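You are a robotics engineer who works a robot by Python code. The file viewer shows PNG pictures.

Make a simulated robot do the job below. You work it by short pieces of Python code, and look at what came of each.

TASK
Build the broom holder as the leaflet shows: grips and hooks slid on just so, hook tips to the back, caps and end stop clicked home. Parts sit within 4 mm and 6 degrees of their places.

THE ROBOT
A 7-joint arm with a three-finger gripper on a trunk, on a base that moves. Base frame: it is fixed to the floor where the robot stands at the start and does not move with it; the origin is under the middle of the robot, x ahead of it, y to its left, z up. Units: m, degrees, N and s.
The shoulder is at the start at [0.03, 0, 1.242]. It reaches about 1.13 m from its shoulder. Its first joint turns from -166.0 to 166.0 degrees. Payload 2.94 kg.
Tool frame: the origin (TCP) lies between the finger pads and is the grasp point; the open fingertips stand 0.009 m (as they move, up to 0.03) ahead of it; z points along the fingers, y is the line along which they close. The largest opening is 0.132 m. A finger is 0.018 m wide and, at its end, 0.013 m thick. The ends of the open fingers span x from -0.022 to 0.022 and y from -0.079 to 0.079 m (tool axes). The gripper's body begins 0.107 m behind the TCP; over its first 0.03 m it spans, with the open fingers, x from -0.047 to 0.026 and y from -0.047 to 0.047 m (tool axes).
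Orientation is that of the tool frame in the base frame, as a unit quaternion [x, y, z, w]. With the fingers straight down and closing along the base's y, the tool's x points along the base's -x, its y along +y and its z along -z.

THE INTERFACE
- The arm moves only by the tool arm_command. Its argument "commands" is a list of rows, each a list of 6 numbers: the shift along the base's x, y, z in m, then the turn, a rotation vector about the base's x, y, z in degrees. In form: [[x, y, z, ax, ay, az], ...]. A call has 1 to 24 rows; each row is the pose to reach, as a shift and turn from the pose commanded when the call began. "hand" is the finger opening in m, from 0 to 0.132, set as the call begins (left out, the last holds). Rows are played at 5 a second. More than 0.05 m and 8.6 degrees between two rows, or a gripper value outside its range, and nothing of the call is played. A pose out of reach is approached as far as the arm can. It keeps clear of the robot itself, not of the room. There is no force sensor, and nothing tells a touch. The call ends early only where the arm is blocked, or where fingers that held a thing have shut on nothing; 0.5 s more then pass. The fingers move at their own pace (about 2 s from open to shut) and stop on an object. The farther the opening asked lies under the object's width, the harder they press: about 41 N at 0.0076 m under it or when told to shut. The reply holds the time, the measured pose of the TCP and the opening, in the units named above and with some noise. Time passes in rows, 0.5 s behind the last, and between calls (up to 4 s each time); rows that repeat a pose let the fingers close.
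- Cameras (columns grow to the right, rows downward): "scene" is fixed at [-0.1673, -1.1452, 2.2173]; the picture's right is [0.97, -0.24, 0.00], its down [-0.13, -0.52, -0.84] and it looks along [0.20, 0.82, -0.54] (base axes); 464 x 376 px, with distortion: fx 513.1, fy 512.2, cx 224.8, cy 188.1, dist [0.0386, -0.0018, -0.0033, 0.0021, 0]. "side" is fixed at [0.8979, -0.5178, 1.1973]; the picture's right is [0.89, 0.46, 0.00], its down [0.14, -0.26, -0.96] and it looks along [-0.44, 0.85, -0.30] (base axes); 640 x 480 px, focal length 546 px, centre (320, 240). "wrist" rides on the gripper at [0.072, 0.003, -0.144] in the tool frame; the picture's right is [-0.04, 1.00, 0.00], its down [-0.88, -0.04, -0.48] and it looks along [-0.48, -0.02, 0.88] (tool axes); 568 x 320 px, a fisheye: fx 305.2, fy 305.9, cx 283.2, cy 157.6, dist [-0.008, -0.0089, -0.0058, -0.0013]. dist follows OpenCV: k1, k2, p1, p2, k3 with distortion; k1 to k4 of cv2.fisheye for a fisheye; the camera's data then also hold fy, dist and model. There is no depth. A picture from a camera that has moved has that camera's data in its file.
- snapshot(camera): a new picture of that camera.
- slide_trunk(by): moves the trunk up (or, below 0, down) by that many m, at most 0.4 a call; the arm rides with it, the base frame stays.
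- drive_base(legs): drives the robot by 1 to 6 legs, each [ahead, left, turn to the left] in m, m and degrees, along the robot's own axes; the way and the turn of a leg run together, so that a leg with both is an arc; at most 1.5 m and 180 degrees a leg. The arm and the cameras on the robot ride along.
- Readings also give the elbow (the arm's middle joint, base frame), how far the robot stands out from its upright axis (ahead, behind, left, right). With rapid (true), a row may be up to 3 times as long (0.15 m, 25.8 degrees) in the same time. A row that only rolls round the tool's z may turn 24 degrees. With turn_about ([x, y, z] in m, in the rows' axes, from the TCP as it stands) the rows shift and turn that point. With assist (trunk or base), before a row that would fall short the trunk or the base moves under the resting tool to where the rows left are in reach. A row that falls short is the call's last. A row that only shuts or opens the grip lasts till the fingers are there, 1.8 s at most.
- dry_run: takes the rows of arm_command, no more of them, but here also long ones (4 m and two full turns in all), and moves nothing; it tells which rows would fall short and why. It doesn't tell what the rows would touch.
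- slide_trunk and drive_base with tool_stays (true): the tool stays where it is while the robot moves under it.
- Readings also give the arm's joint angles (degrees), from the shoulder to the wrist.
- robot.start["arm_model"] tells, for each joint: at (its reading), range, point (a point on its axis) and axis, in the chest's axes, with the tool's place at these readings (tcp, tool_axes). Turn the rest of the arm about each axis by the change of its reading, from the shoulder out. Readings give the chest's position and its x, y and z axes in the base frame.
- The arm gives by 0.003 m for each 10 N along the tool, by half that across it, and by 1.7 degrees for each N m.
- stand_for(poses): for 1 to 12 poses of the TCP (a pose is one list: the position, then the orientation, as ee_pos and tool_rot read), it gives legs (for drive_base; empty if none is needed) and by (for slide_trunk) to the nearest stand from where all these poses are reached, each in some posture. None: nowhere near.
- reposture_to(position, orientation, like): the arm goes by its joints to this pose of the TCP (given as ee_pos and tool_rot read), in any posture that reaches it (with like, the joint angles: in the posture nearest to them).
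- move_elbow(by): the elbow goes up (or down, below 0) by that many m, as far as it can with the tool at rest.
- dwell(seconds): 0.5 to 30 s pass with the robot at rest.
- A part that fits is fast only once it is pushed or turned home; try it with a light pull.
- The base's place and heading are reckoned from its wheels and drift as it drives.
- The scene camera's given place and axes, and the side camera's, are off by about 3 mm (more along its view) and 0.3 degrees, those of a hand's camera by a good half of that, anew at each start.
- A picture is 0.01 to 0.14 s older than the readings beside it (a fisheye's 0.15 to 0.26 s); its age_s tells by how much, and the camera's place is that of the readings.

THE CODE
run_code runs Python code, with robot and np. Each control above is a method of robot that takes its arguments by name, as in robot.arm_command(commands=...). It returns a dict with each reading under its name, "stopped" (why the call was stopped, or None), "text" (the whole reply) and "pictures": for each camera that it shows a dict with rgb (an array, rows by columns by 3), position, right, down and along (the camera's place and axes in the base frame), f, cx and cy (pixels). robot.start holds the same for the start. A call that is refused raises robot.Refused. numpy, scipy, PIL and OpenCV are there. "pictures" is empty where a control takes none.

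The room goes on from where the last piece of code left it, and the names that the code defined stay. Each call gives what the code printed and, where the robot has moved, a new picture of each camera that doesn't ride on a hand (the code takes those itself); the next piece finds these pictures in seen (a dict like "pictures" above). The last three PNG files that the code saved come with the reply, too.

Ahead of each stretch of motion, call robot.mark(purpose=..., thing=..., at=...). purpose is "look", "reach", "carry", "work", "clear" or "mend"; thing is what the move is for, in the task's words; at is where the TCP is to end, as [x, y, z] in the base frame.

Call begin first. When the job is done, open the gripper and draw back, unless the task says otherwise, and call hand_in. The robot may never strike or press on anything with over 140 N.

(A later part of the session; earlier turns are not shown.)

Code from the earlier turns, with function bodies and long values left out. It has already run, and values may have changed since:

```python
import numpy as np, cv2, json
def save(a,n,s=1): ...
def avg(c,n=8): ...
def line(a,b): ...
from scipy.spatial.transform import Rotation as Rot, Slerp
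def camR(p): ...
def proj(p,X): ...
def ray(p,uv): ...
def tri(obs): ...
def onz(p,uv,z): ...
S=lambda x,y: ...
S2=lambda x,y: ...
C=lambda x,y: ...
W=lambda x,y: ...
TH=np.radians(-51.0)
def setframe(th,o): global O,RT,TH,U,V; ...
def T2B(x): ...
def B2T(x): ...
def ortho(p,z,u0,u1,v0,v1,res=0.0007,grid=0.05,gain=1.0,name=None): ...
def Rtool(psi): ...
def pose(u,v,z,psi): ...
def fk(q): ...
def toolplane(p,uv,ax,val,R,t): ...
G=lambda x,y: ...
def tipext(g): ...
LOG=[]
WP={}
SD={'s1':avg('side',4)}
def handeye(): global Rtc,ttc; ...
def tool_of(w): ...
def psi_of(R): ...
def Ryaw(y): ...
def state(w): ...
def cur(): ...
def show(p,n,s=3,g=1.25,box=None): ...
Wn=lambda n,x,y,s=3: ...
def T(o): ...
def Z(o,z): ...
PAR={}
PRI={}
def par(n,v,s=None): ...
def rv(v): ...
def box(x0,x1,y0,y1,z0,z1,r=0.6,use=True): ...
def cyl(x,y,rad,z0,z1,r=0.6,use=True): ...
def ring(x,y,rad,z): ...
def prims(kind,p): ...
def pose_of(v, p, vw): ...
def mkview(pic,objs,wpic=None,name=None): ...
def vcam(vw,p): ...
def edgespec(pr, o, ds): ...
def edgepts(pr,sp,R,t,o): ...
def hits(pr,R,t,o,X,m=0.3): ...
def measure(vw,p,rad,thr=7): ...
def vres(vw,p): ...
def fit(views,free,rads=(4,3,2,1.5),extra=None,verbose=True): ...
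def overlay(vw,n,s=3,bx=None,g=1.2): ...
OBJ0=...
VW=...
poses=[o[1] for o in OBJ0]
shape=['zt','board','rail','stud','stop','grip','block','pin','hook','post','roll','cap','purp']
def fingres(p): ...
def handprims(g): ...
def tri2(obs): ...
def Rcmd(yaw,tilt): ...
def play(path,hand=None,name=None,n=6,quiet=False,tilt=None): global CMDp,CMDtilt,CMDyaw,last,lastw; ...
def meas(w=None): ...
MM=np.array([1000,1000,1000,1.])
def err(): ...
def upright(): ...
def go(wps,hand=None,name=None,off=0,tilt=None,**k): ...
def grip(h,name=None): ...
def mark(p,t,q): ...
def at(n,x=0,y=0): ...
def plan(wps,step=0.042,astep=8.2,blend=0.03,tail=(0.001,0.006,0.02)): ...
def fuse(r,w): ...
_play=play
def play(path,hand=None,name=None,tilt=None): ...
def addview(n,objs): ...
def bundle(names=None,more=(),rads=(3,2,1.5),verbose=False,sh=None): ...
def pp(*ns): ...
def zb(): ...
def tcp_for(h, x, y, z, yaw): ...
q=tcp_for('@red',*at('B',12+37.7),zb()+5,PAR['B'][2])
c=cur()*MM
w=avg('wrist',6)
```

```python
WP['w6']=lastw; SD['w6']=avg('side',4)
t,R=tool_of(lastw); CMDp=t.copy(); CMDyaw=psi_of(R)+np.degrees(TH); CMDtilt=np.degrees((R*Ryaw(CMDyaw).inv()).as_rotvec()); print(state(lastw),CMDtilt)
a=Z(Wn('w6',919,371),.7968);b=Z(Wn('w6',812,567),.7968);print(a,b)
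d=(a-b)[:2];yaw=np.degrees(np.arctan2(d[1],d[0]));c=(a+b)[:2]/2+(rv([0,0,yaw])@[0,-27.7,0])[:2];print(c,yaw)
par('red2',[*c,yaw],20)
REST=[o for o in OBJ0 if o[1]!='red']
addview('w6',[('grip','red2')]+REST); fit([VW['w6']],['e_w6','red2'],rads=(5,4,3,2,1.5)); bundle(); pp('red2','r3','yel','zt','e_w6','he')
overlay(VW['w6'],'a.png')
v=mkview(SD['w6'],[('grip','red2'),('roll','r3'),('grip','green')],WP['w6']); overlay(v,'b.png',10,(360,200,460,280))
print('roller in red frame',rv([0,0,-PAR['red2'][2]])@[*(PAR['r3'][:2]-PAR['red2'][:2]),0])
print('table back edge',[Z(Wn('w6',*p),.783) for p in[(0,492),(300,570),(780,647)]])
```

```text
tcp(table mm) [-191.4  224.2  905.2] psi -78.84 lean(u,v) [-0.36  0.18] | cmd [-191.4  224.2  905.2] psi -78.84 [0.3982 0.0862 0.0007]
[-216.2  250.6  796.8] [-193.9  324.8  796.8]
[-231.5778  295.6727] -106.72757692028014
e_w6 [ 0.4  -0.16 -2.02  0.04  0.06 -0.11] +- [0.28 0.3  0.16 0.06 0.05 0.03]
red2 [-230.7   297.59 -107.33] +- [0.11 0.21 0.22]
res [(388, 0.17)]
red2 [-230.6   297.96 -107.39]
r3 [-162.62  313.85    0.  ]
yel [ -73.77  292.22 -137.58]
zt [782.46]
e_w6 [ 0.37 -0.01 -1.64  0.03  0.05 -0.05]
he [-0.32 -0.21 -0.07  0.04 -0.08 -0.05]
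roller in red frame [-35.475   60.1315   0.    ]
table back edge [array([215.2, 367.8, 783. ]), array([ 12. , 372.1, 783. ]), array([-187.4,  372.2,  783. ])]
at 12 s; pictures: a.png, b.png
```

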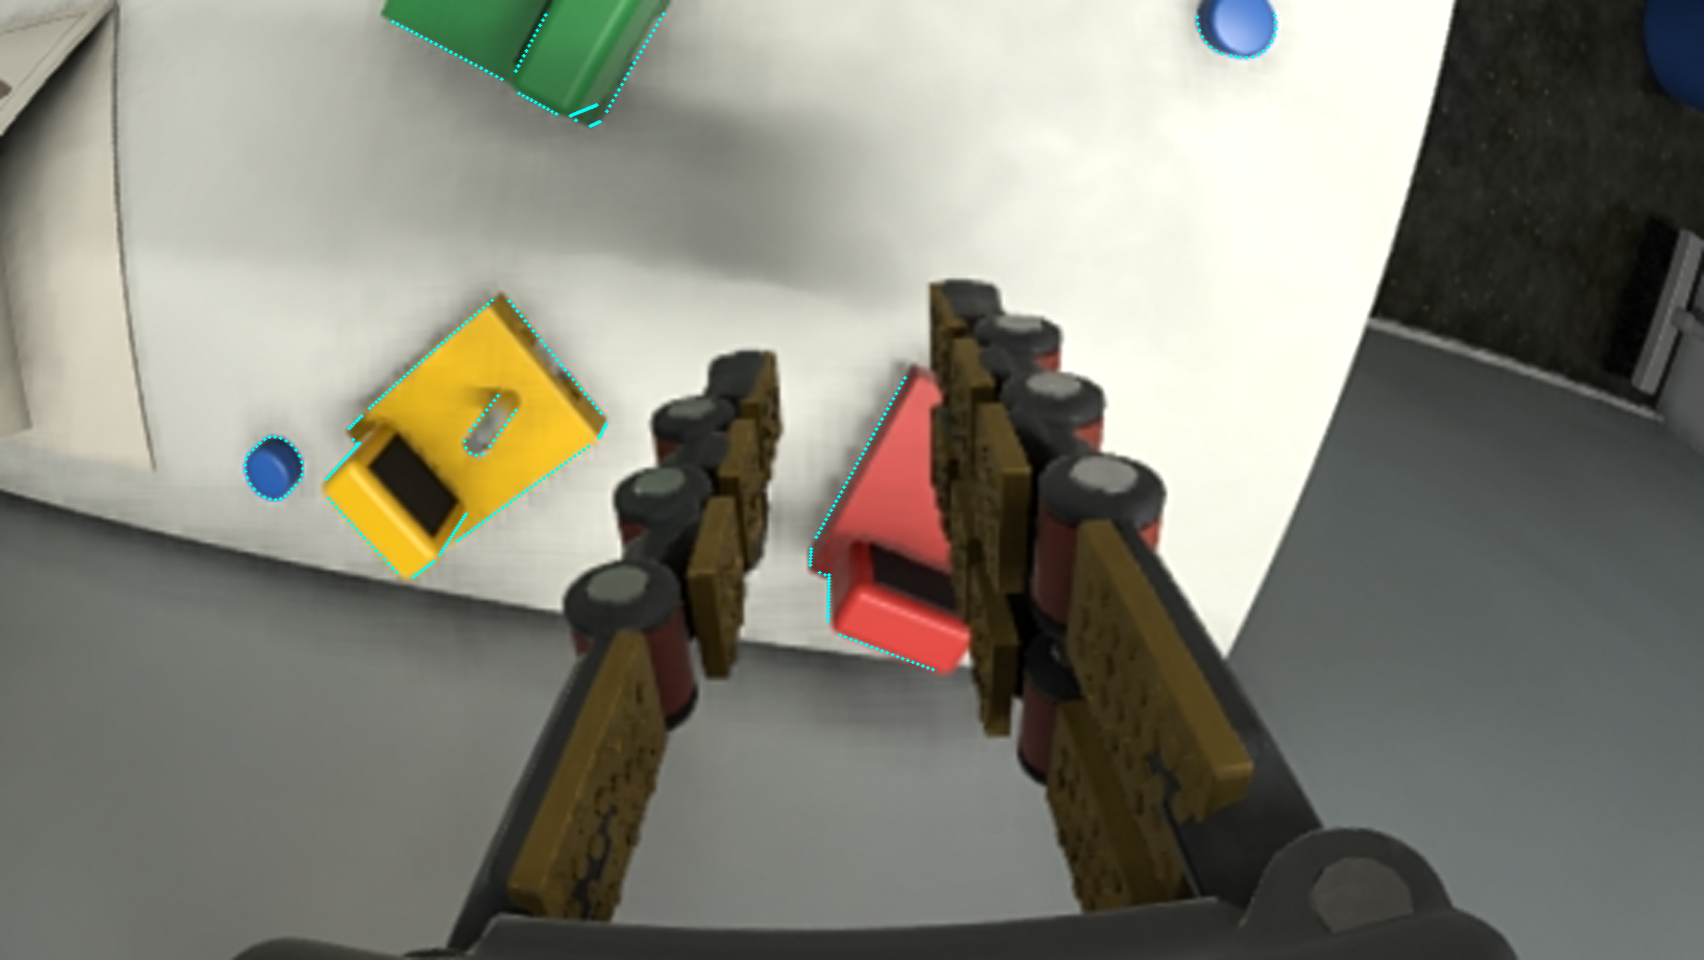

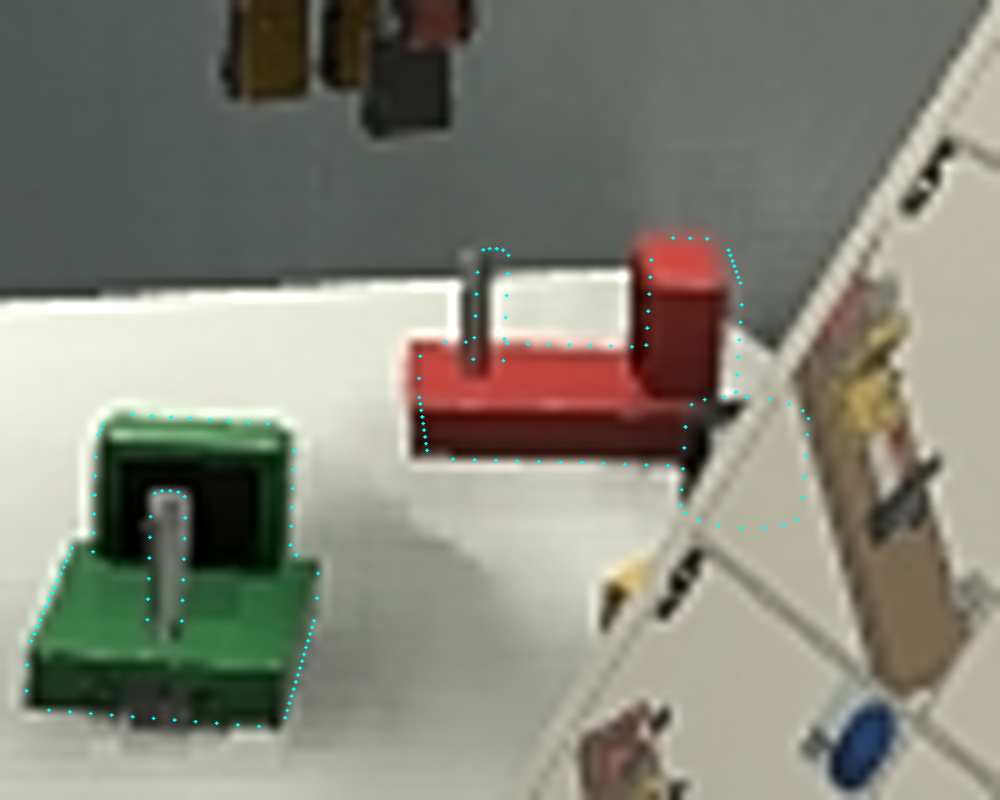

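```python
zt=PAR['zt'][0]
q=[*at('red2',2),zt+4.5+29.6,PAR['red2'][2]]
mark('mend','red grip',q)
go([[q[0],q[1],868,q[3]]],hand=0.074,name='w7',off=np.array([-1.8,-1.4,0,0.3]),tilt=LOG[5][2][2])
par('red3',PAR['red2'],20)
addview('w7',[('grip','red3')]+REST); fit([VW['w7']],['red3'],rads=(8,6,4),verbose=False);fit([VW['w7']],['e_w7','red3'],rads=(4,3,2,1.5)); VW['w6']['objs']=REST; PRI['e_w6']=(np.zeros(6),np.array([2,2,2,.3,.3,.3])); bundle(); pp('red3','r3','yel','zt','e_w7','he')
overlay(VW['w7'],'a.png');
```

```text
t 14.7 rows 7 gap 0.0737 j7 32.2 tcp(table mm) [-228.5  296.1  869.7] psi -107.68 lean(u,v) [-0.52  0.14] | cmd [-229.4  297.5  868. ] psi -107.69
e_w7 [ 0.31 -1.64  1.22 -0.02 -0.01  0.03] +- [0.23 0.29 0.17 0.05 0.05 0.04]
red3 [-232.24  294.3  -107.87] +- [0.1  0.15 0.11]
res [(541, 0.19)]
red3 [-232.16  294.3  -107.86]
r3 [-162.48  313.91    0.  ]
yel [ -73.58  292.27 -137.56]
zt [782.83]
e_w7 [ 0.22 -1.31  0.67 -0.01  0.    0.02]
he [-0.33 -0.26 -0.05  0.04 -0.08 -0.04]
at 15 s; pictures: scene, side, a.png
```

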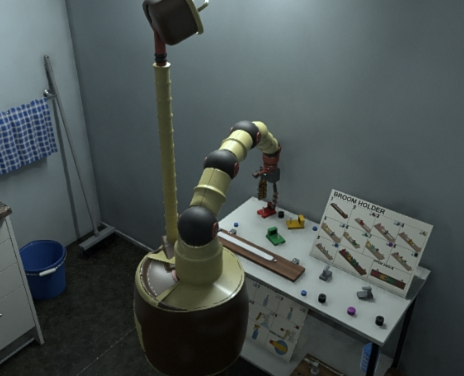

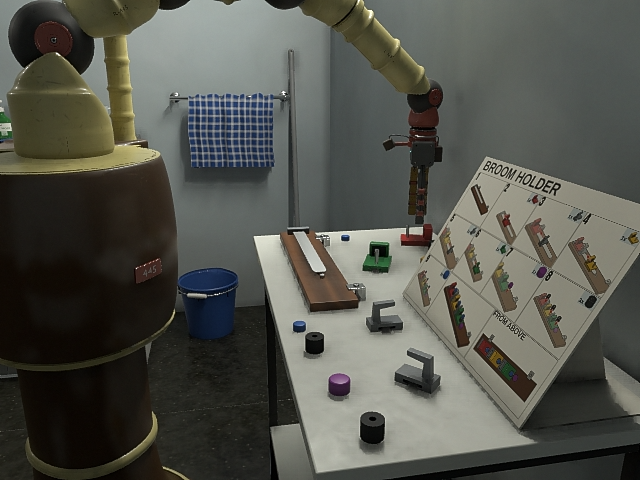

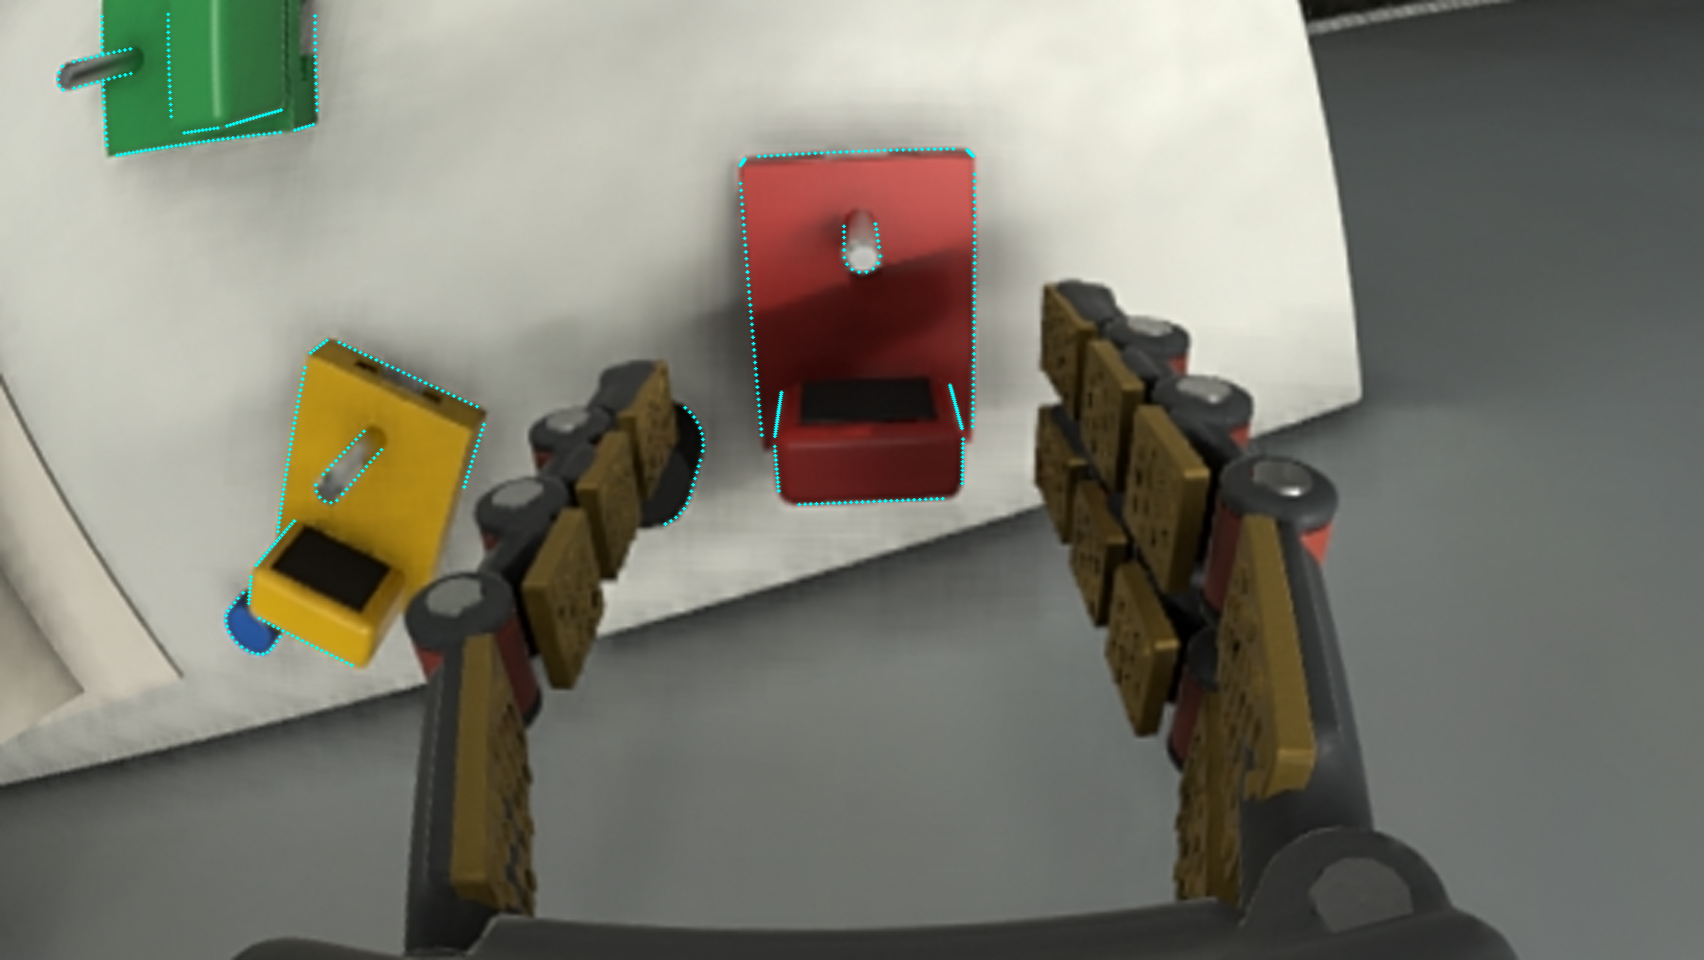

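```python
def vtool(vw,p=None):
    p=p or PAR
    if not(vw['wr'] and vw['name']): return vw['Rt'],vw['tt']
    h=p['he'];e=h+p['e_'+vw['name']];R0=vw['R0']
    D=R0.T@rv(e[3:])@rv(h[3:]).T@R0
    return D@vw['Rt'],vw['o0']+R0.T@e[:3]+D@(vw['tt']-vw['o0']-R0.T@h[:3])
def pose_of(v,p,vw):
    x=p[v]; R=rv([0,0,x[2]]); t=np.array([x[0],x[1],0.])
    if len(x)>3: t[2]=x[3]; R=R@rv([x[4],x[5],0])
    if v[0]=='@':
        Rt,tt=vtool(vw.get('link',vw),p); Rt=Rt@np.diag([1,-1,-1.]); return Rt@R,tt+Rt@t
    t[2]+=p['zt'][0]; return R,t
def vpose(n):
    R,t=vtool(VW[n]); c=cur()[3]; return np.array([*t,c+(np.degrees(np.arctan2(R[1,0],R[0,0]))-c+180)%360-180])
def verr(n): return vpose(n)-cur()*MM
def vlean(n): return np.degrees(vtool(VW[n])[0][:2,2])
def vup(n,h=None):
    z=vtool(VW[n])[0][:,2] if h is None else -pose_of(h,PAR,VW[n])[0][:,2]
    return CMDtilt+np.degrees(np.cross(RT@z,[0,0,-1]))
print(vpose('w7'),verr('w7'),vlean('w7'))
zt=PAR['zt'][0]
q=[*at('red3',2),zt+4.5+29.6,PAR['red3'][2]];print(q)
go([[q[0],q[1],850,q[3]],q],name='w8',off=verr('w7'),tilt=vup('w7'),step=0.03)
addview('w8',[('grip','red3')]+REST);fit([VW['w8']],['e_w8']);print(vpose('w8'),verr('w8'),vlean('w8'))
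overlay(VW['w8'],'a.png');show(SD['w8'],'c.png',10,box=(360,180,460,280))
```

```text
[-229.0128  295.4573  868.4544 -107.694 ] [ 0.3881 -1.9946  0.4544 -0.0081] [-0.526   0.1528]
[np.float64(-232.7758459877975), np.float64(292.3962075355758), np.float64(816.9345493475091), np.float64(-107.86417948045978)]
t 15.7 rows 4 gap 0.0737 j7 33.3 tcp(table mm) [-232.1  293.2  818.3] psi -107.70 lean(u,v) [0.18 0.05] | cmd [-233.2  294.4  816.5] psi -107.86
e_w8 [-0.2   0.53 -1.82 -0.04  0.04 -0.02] +- [0.13 0.16 0.11 0.05 0.04 0.02]
res [(588, 0.21)]
[-232.1042  292.9242  820.1734 -107.6693] [ 1.0597 -1.4666  3.6933  0.1868] [0.1715 0.0972]
at 16 s; pictures: scene, side, a.png, c.png
```

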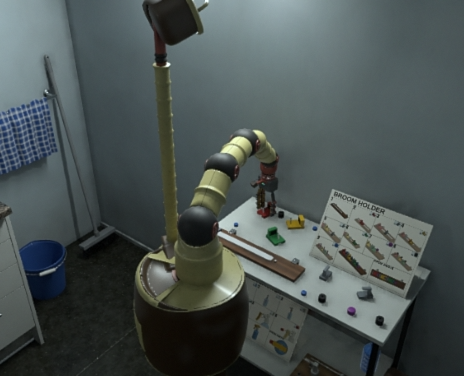

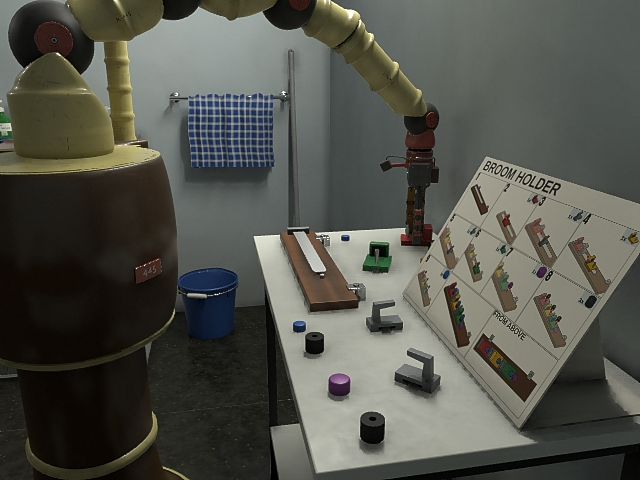

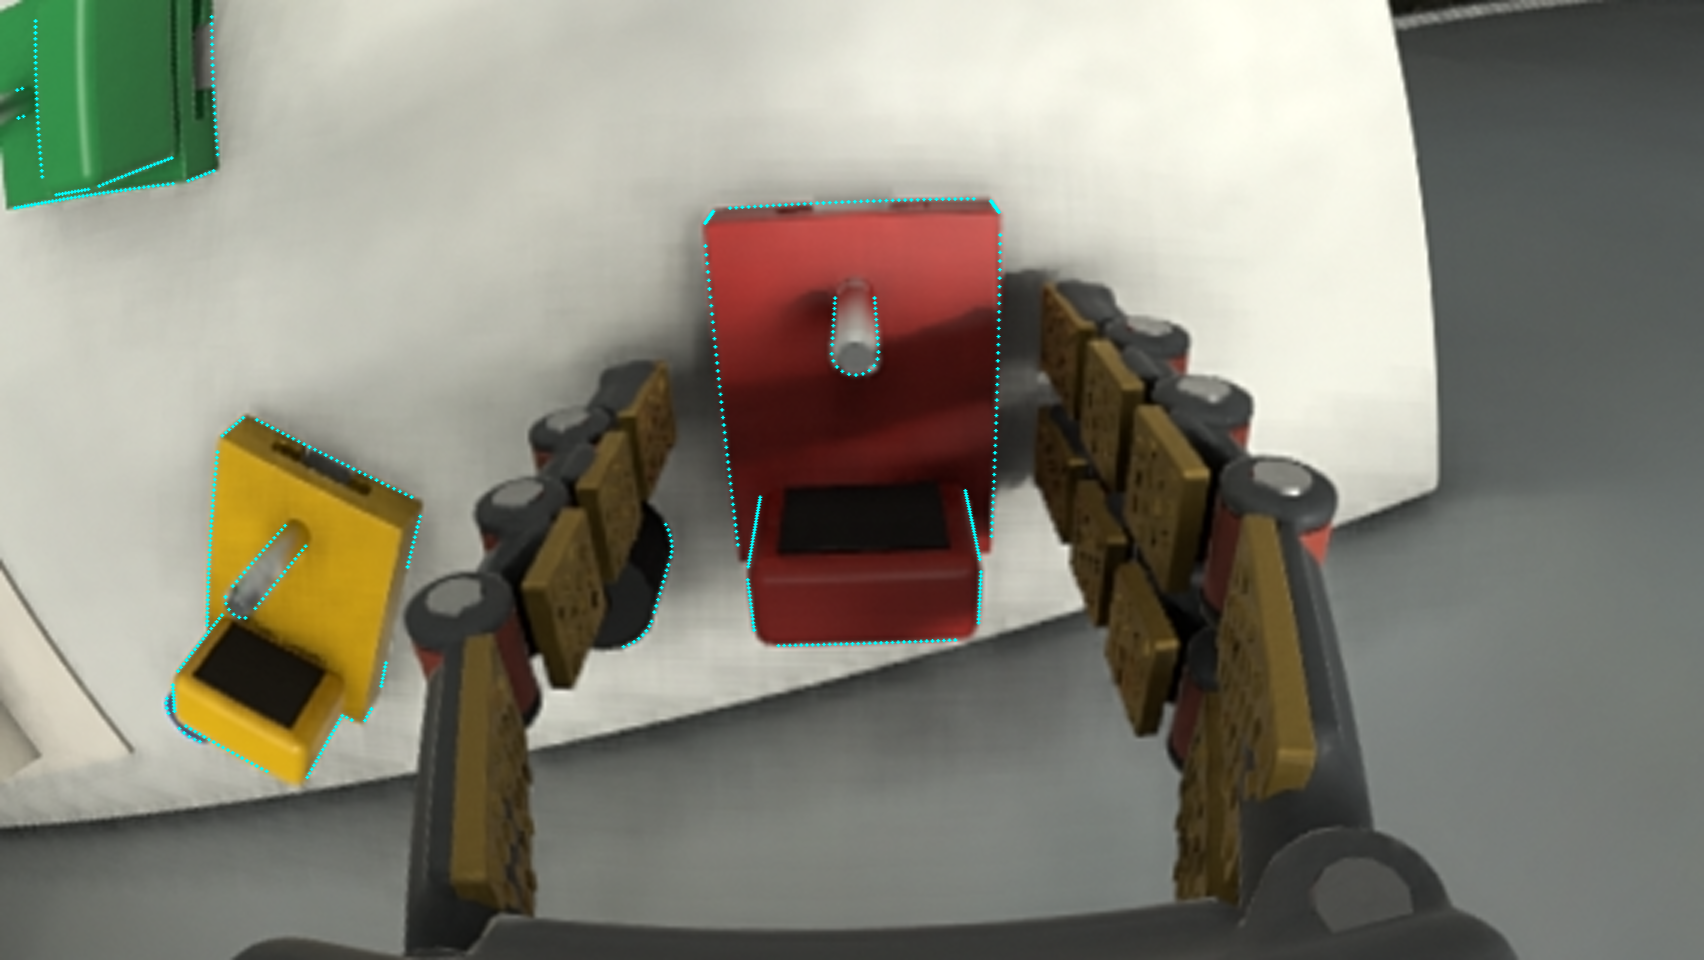

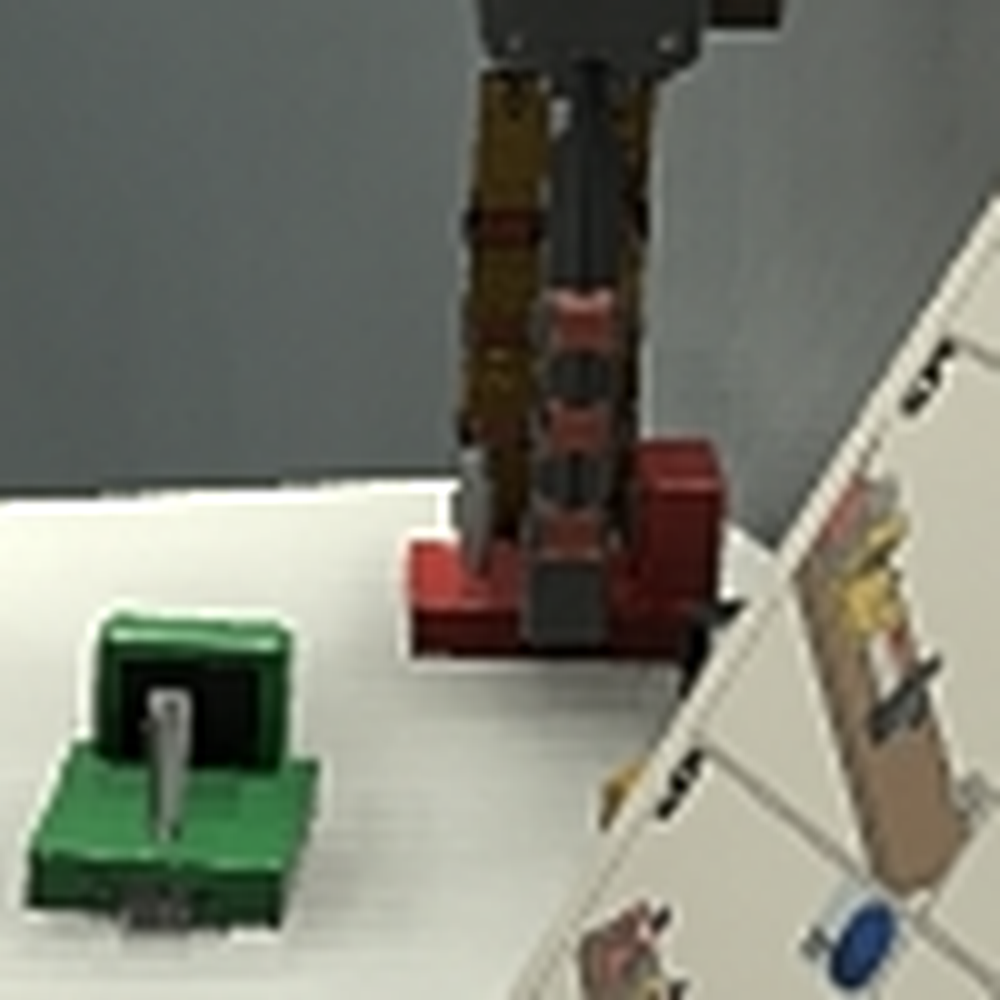

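```python
play([cur()+[0,0,-0.001,0]],hand=0.062,name='w9')
addview('w9',[('grip','red3')]+REST);fit([VW['w9']],['e_w9']);print(vpose('w9'),verr('w9'),vlean('w9'))
show(SD['w9'],'c.png',10,box=(360,180,460,280))
```

```text
t 16.4 rows 1 gap 0.0617 j7 33.3 tcp(table mm) [-232.6  292.3  817.5] psi -107.71 lean(u,v) [0.17 0.06] | cmd [-233.2  294.4  815.5] psi -107.86
e_w9 [-0.74 -0.43  0.09 -0.06  0.09 -0.01] +- [0.13 0.16 0.1  0.05 0.04 0.02]
res [(597, 0.2)]
[-232.1847  291.9596  817.2725 -107.658 ] [ 0.9792 -2.4311  1.7924  0.198 ] [0.1187 0.146 ]
at 16 s; pictures: scene, side, c.png
```

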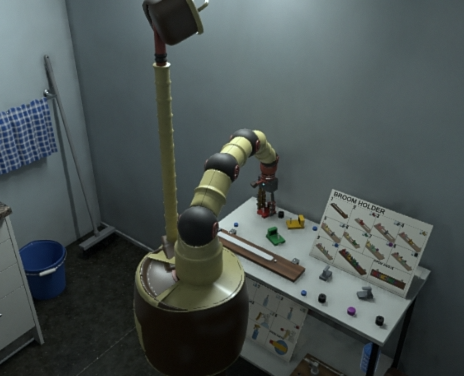

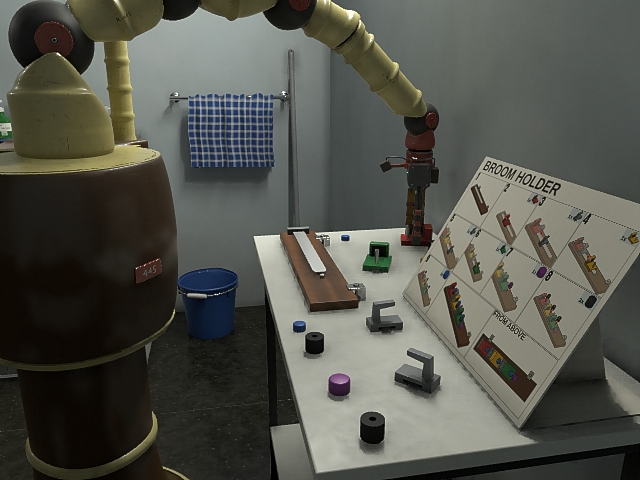

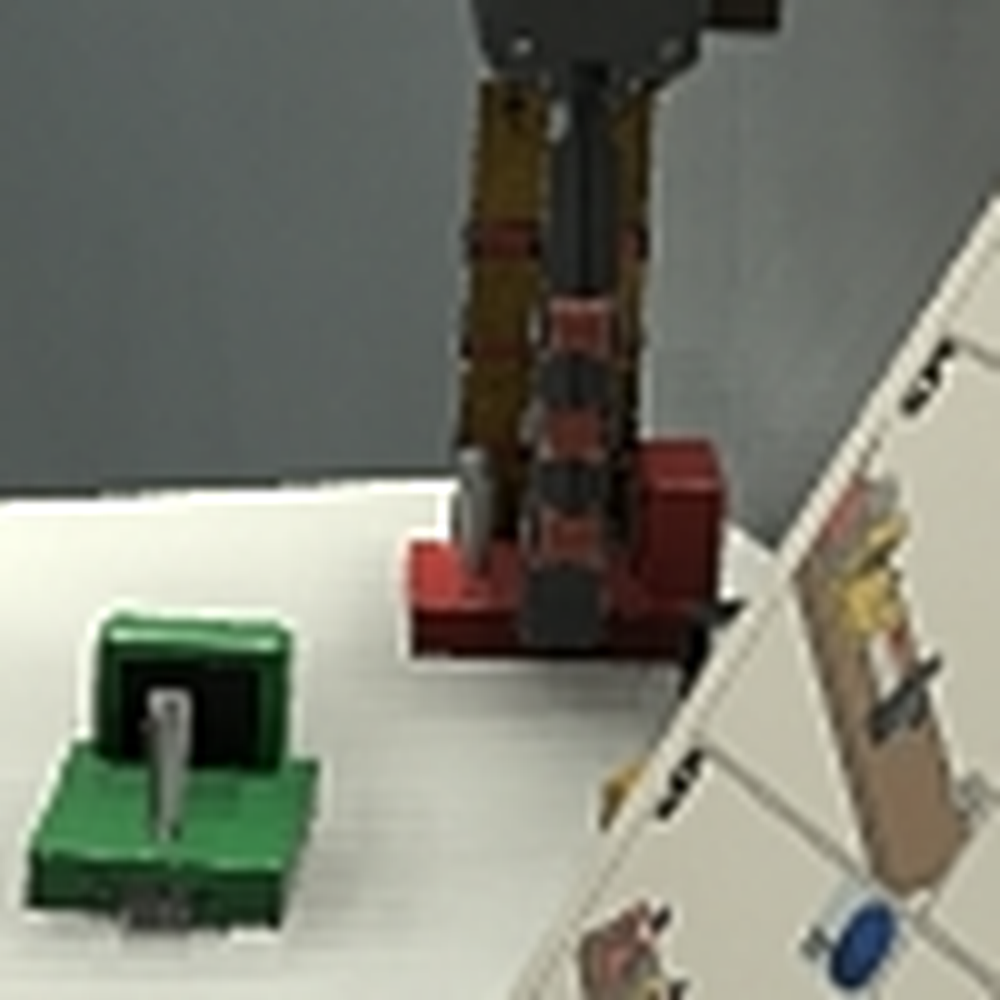

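```python
grip(0.0505,'w10')
par('@red2',[-2,0,0,-34.4,0,0],[5,5,5,3,1,1])
addview('w10',[('grip','@red2')]+REST);fit([VW['w10']],['e_w10','@red2']);print(vpose('w10'),verr('w10'),vlean('w10'))
overlay(VW['w10'],'a.png',6,(170,40,400,240),1.5);
```

```text
t 17.2 rows 1 gap 0.0556 j7 33.2 tcp(table mm) [-232.7  292.6  817.3] psi -107.66 lean(u,v) [ 0.12 -0.11] | cmd [-233.2  294.4  815.5] psi -107.86
e_w10 [-0.22 -0.46 -0.19 -0.07 -0.    0.04] +- [0.26 0.3  0.22 0.06 0.07 0.05]
@red2 [ -2.2    0.35  -0.11 -34.52   0.01  -0.2 ] +- [0.07 0.07 0.08 0.12 0.14 0.17]
res [(550, 0.2)]
[-232.5988  292.1802  817.365  -107.6931] [ 0.5651 -2.2106  1.8849  0.163 ] [ 0.1348 -0.0335]
at 17 s; pictures: scene, side, a.png
```

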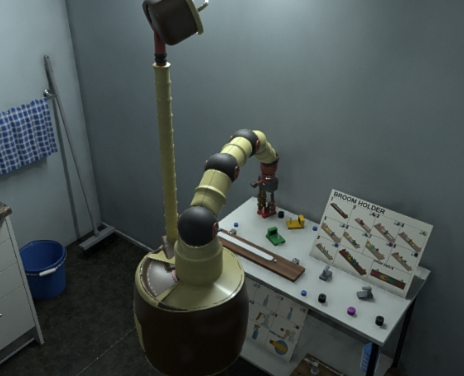

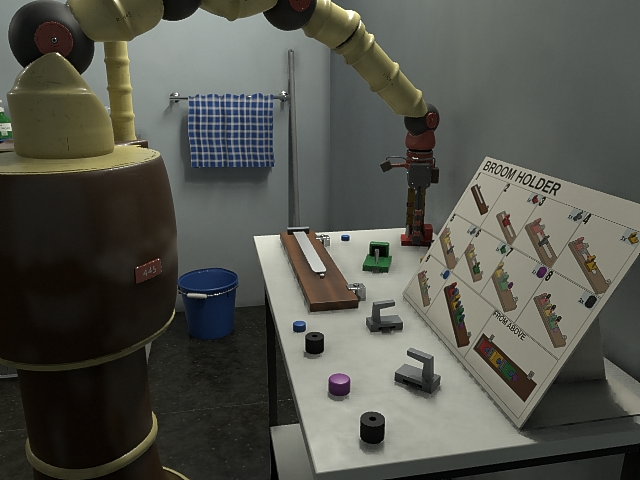

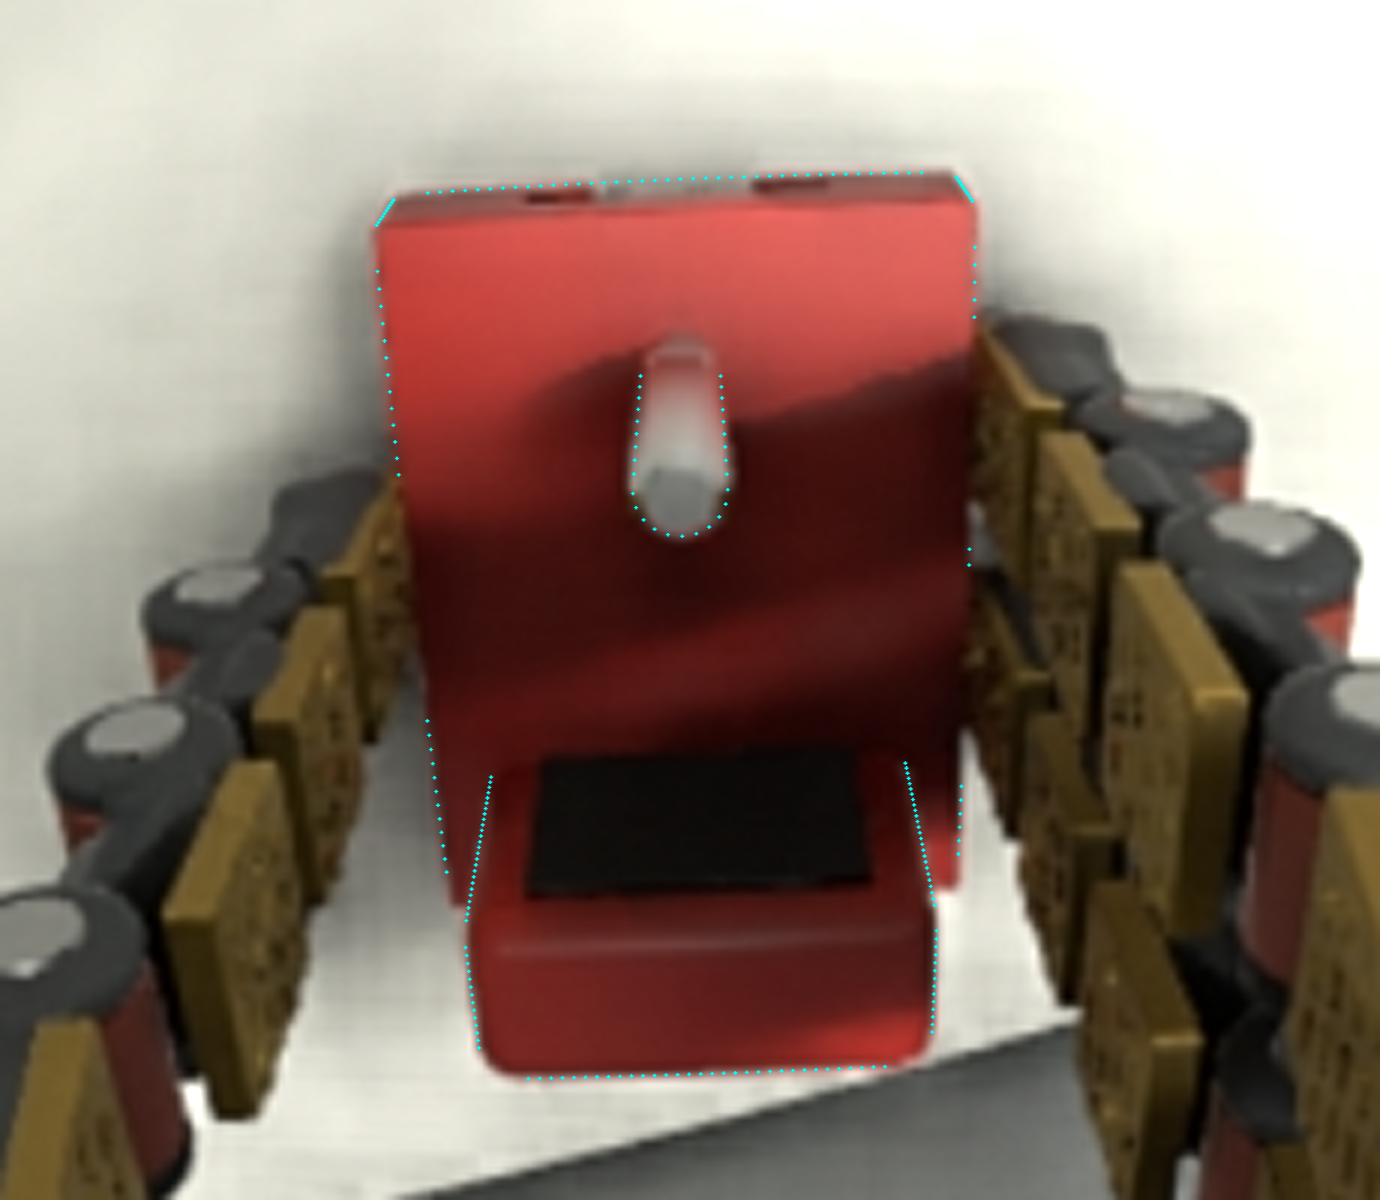

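```python
q=tcp_for('@red2',*at('B',10+37.7),zb()+5,PAR['B'][2]);print(q)
mark('carry','red grip',q)
c=cur()*MM
go([c+[0,0,16,0]],name='w11',step=0.012,tail=())
par('@red3',PAR['@red2'],[5,5,5,3,3,3])
addview('w11',[('grip','@red3')]+REST);fit([VW['w11']],['e_w11','@red3']);print(vpose('w11'),verr('w11'),vlean('w11'))
overlay(VW['w11'],'a.png',6,(170,40,400,240),1.5);
```

```text
[ 51.6472   3.5797 840.0023  -0.6241]
t 18.1 rows 2 gap 0.0556 j7 33.3 tcp(table mm) [-232.6  292.7  832.5] psi -107.67 lean(u,v) [ 0.22 -0.22] | cmd [-233.2  294.4  831.5] psi -107.86
e_w11 [-0.4  -0.39 -0.36 -0.15  0.04  0.08] +- [0.24 0.3  0.23 0.05 0.07 0.05]
@red3 [ -2.18   0.31  -0.11 -34.76  -0.19  -0.47] +- [0.1  0.07 0.08 0.14 0.14 0.19]
res [(575, 0.21)]
[-232.3396  292.4906  832.801  -107.7187] [ 0.8243 -1.9002  1.3208  0.1373] [ 0.1993 -0.0543]
at 18 s; pictures: scene, side, a.png
```

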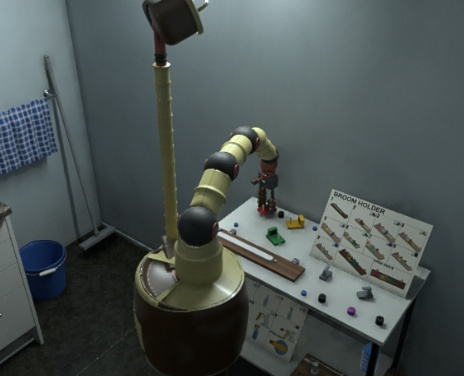

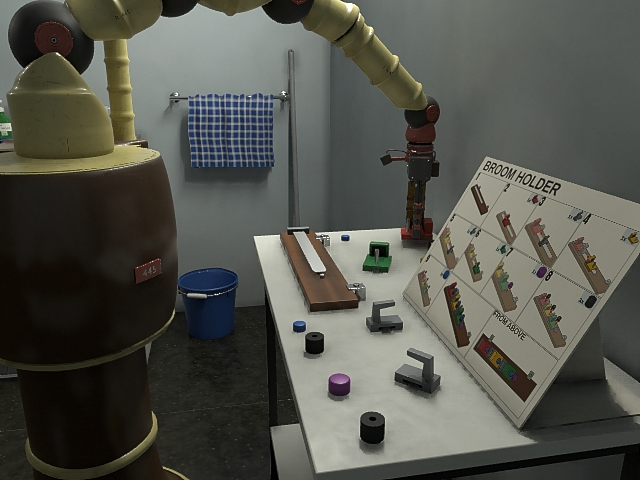

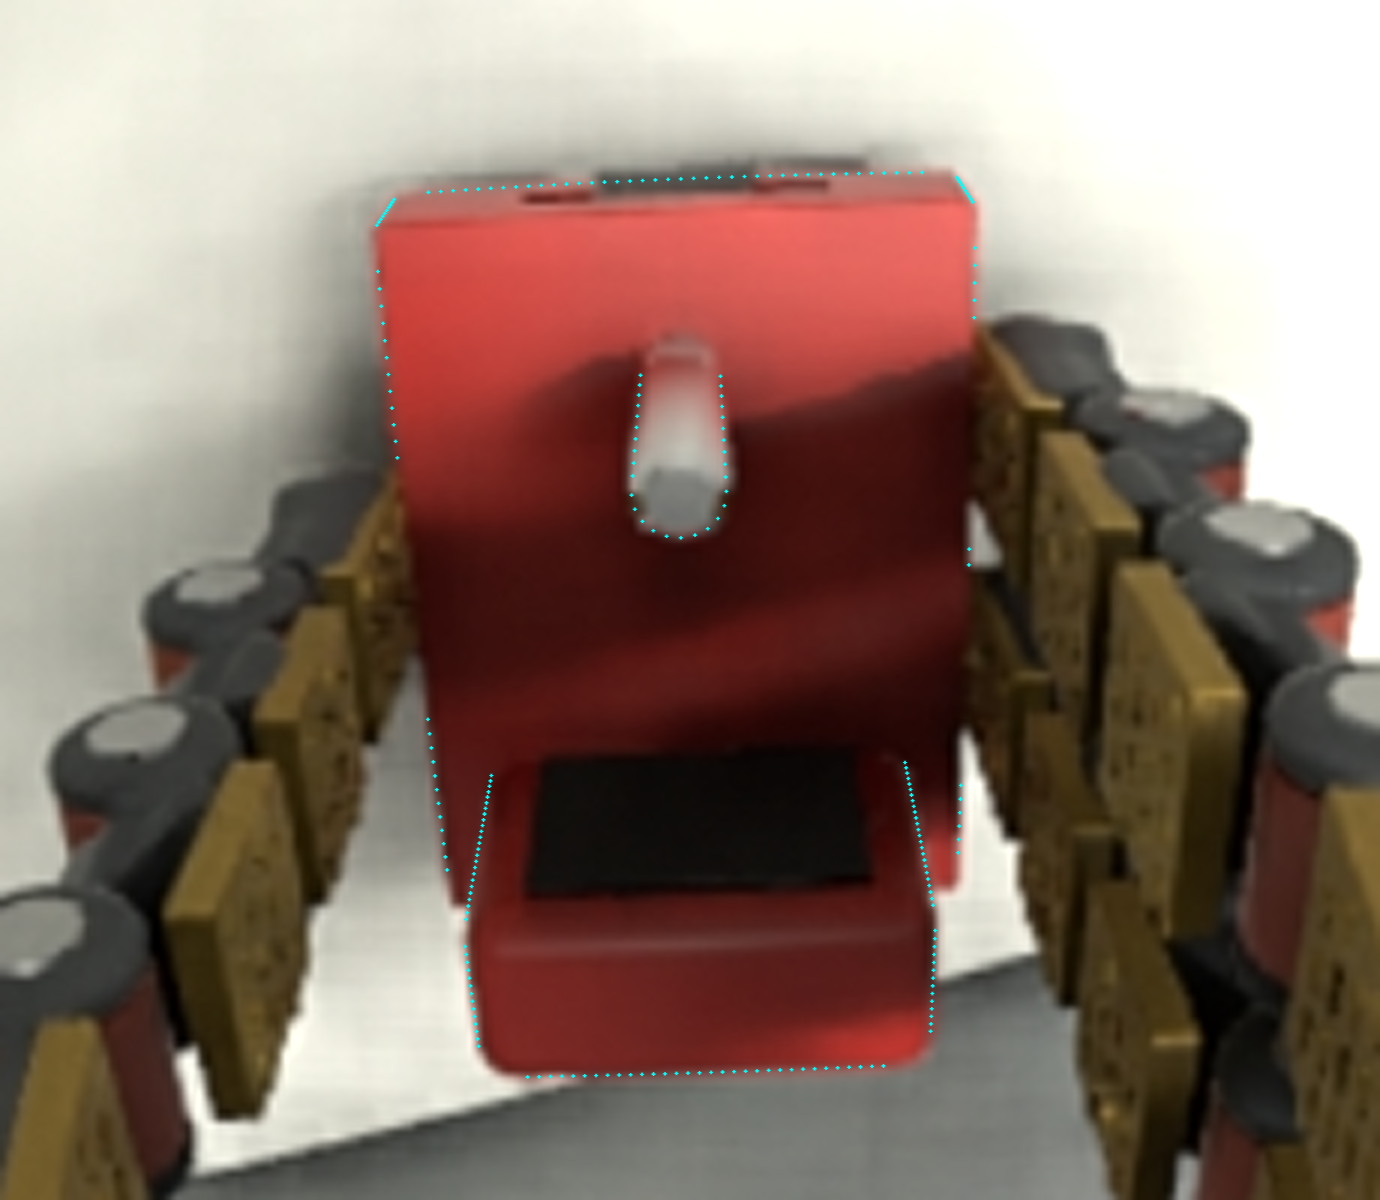

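```python
TAIL=(0.0002,0.0012,0.006,0.02)
VW['w11']['objs']=[('grip','@red2')]+REST
q=tcp_for('@red2',*at('B',7+37.7),zb()+5,PAR['B'][2]);print(q)
c=cur()*MM
go([[c[0],c[1],885,c[3]],[q[0],q[1],885,q[3]],q],name='w12',off=np.array([0,-1,1,0.]),tail=TAIL,step=0.038)
addview('w12',[('grip','@red2')]+REST);fit([VW['w12']],['e_w12']);bundle();pp('B','zt','board','rail','stud','@red2','he','e_w12');print(vpose('w12'),verr('w12'),vlean('w12'))
def rel(n,h,ref='B',dz=None):
    R,t=pose_of(h,PAR,VW[n]);Rb,tb=pose_of(ref,PAR,VW[n]); d=Rb.T@(t-tb); d[2]-=PAR['board'][3] if dz is None else dz
    return np.round(np.r_[d,np.degrees(Rot.from_matrix(Rb.T@R).as_euler('zxy'))],2)
print('rel x y z yaw rx ry',rel('w12','@red2'))
overlay(VW['w12'],'a.png')
def sideview(n,objs):
    v=mkview(SD[n],objs,WP[n]); v['link']=VW[n]; return v
overlay(sideview('w12',[('grip','@red2'),('board','B')]),'b.png',12,(280,220,380,320),1.4);
```

```text
[ 48.6475   3.6181 840.0023  -0.6241]
t 22.3 rows 19 gap 0.0556 j7 -99.4 tcp(table mm) [ 50.    2.8 840.6] psi -0.71 lean(u,v) [-0.07  0.03] | cmd [ 48.6   4.6 839. ] psi -0.62
e_w12 [ 0.34  0.74 -0.43 -0.09  0.06 -0.22] +- [0.22 0.36 0.26 0.07 0.05 0.03]
res [(482, 0.26)]
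B [ 1.94  4.93 -0.72]
zt [782.21]
board [-335.07  117.7    44.43   17.78]
rail [-305.03  -16.16   13.94    9.02]
stud [3.68 8.32]
@red2 [ -2.58   0.29  -0.02 -34.84  -0.12   0.04]
he [-0.39 -0.36  0.01 -0.05 -0.06 -0.05]
e_w12 [ 0.28  0.31 -0.1  -0.04 -0.   -0.16]
[ 49.7234   2.5319 840.851   -0.5739] [ 1.0759 -2.0862  1.8487  0.0502] [-0.1012  0.1109]
rel x y z yaw rx ry [45.17 -1.45  6.03  0.12 -0.01  0.14]
at 22 s; pictures: scene, side, a.png, b.png
```

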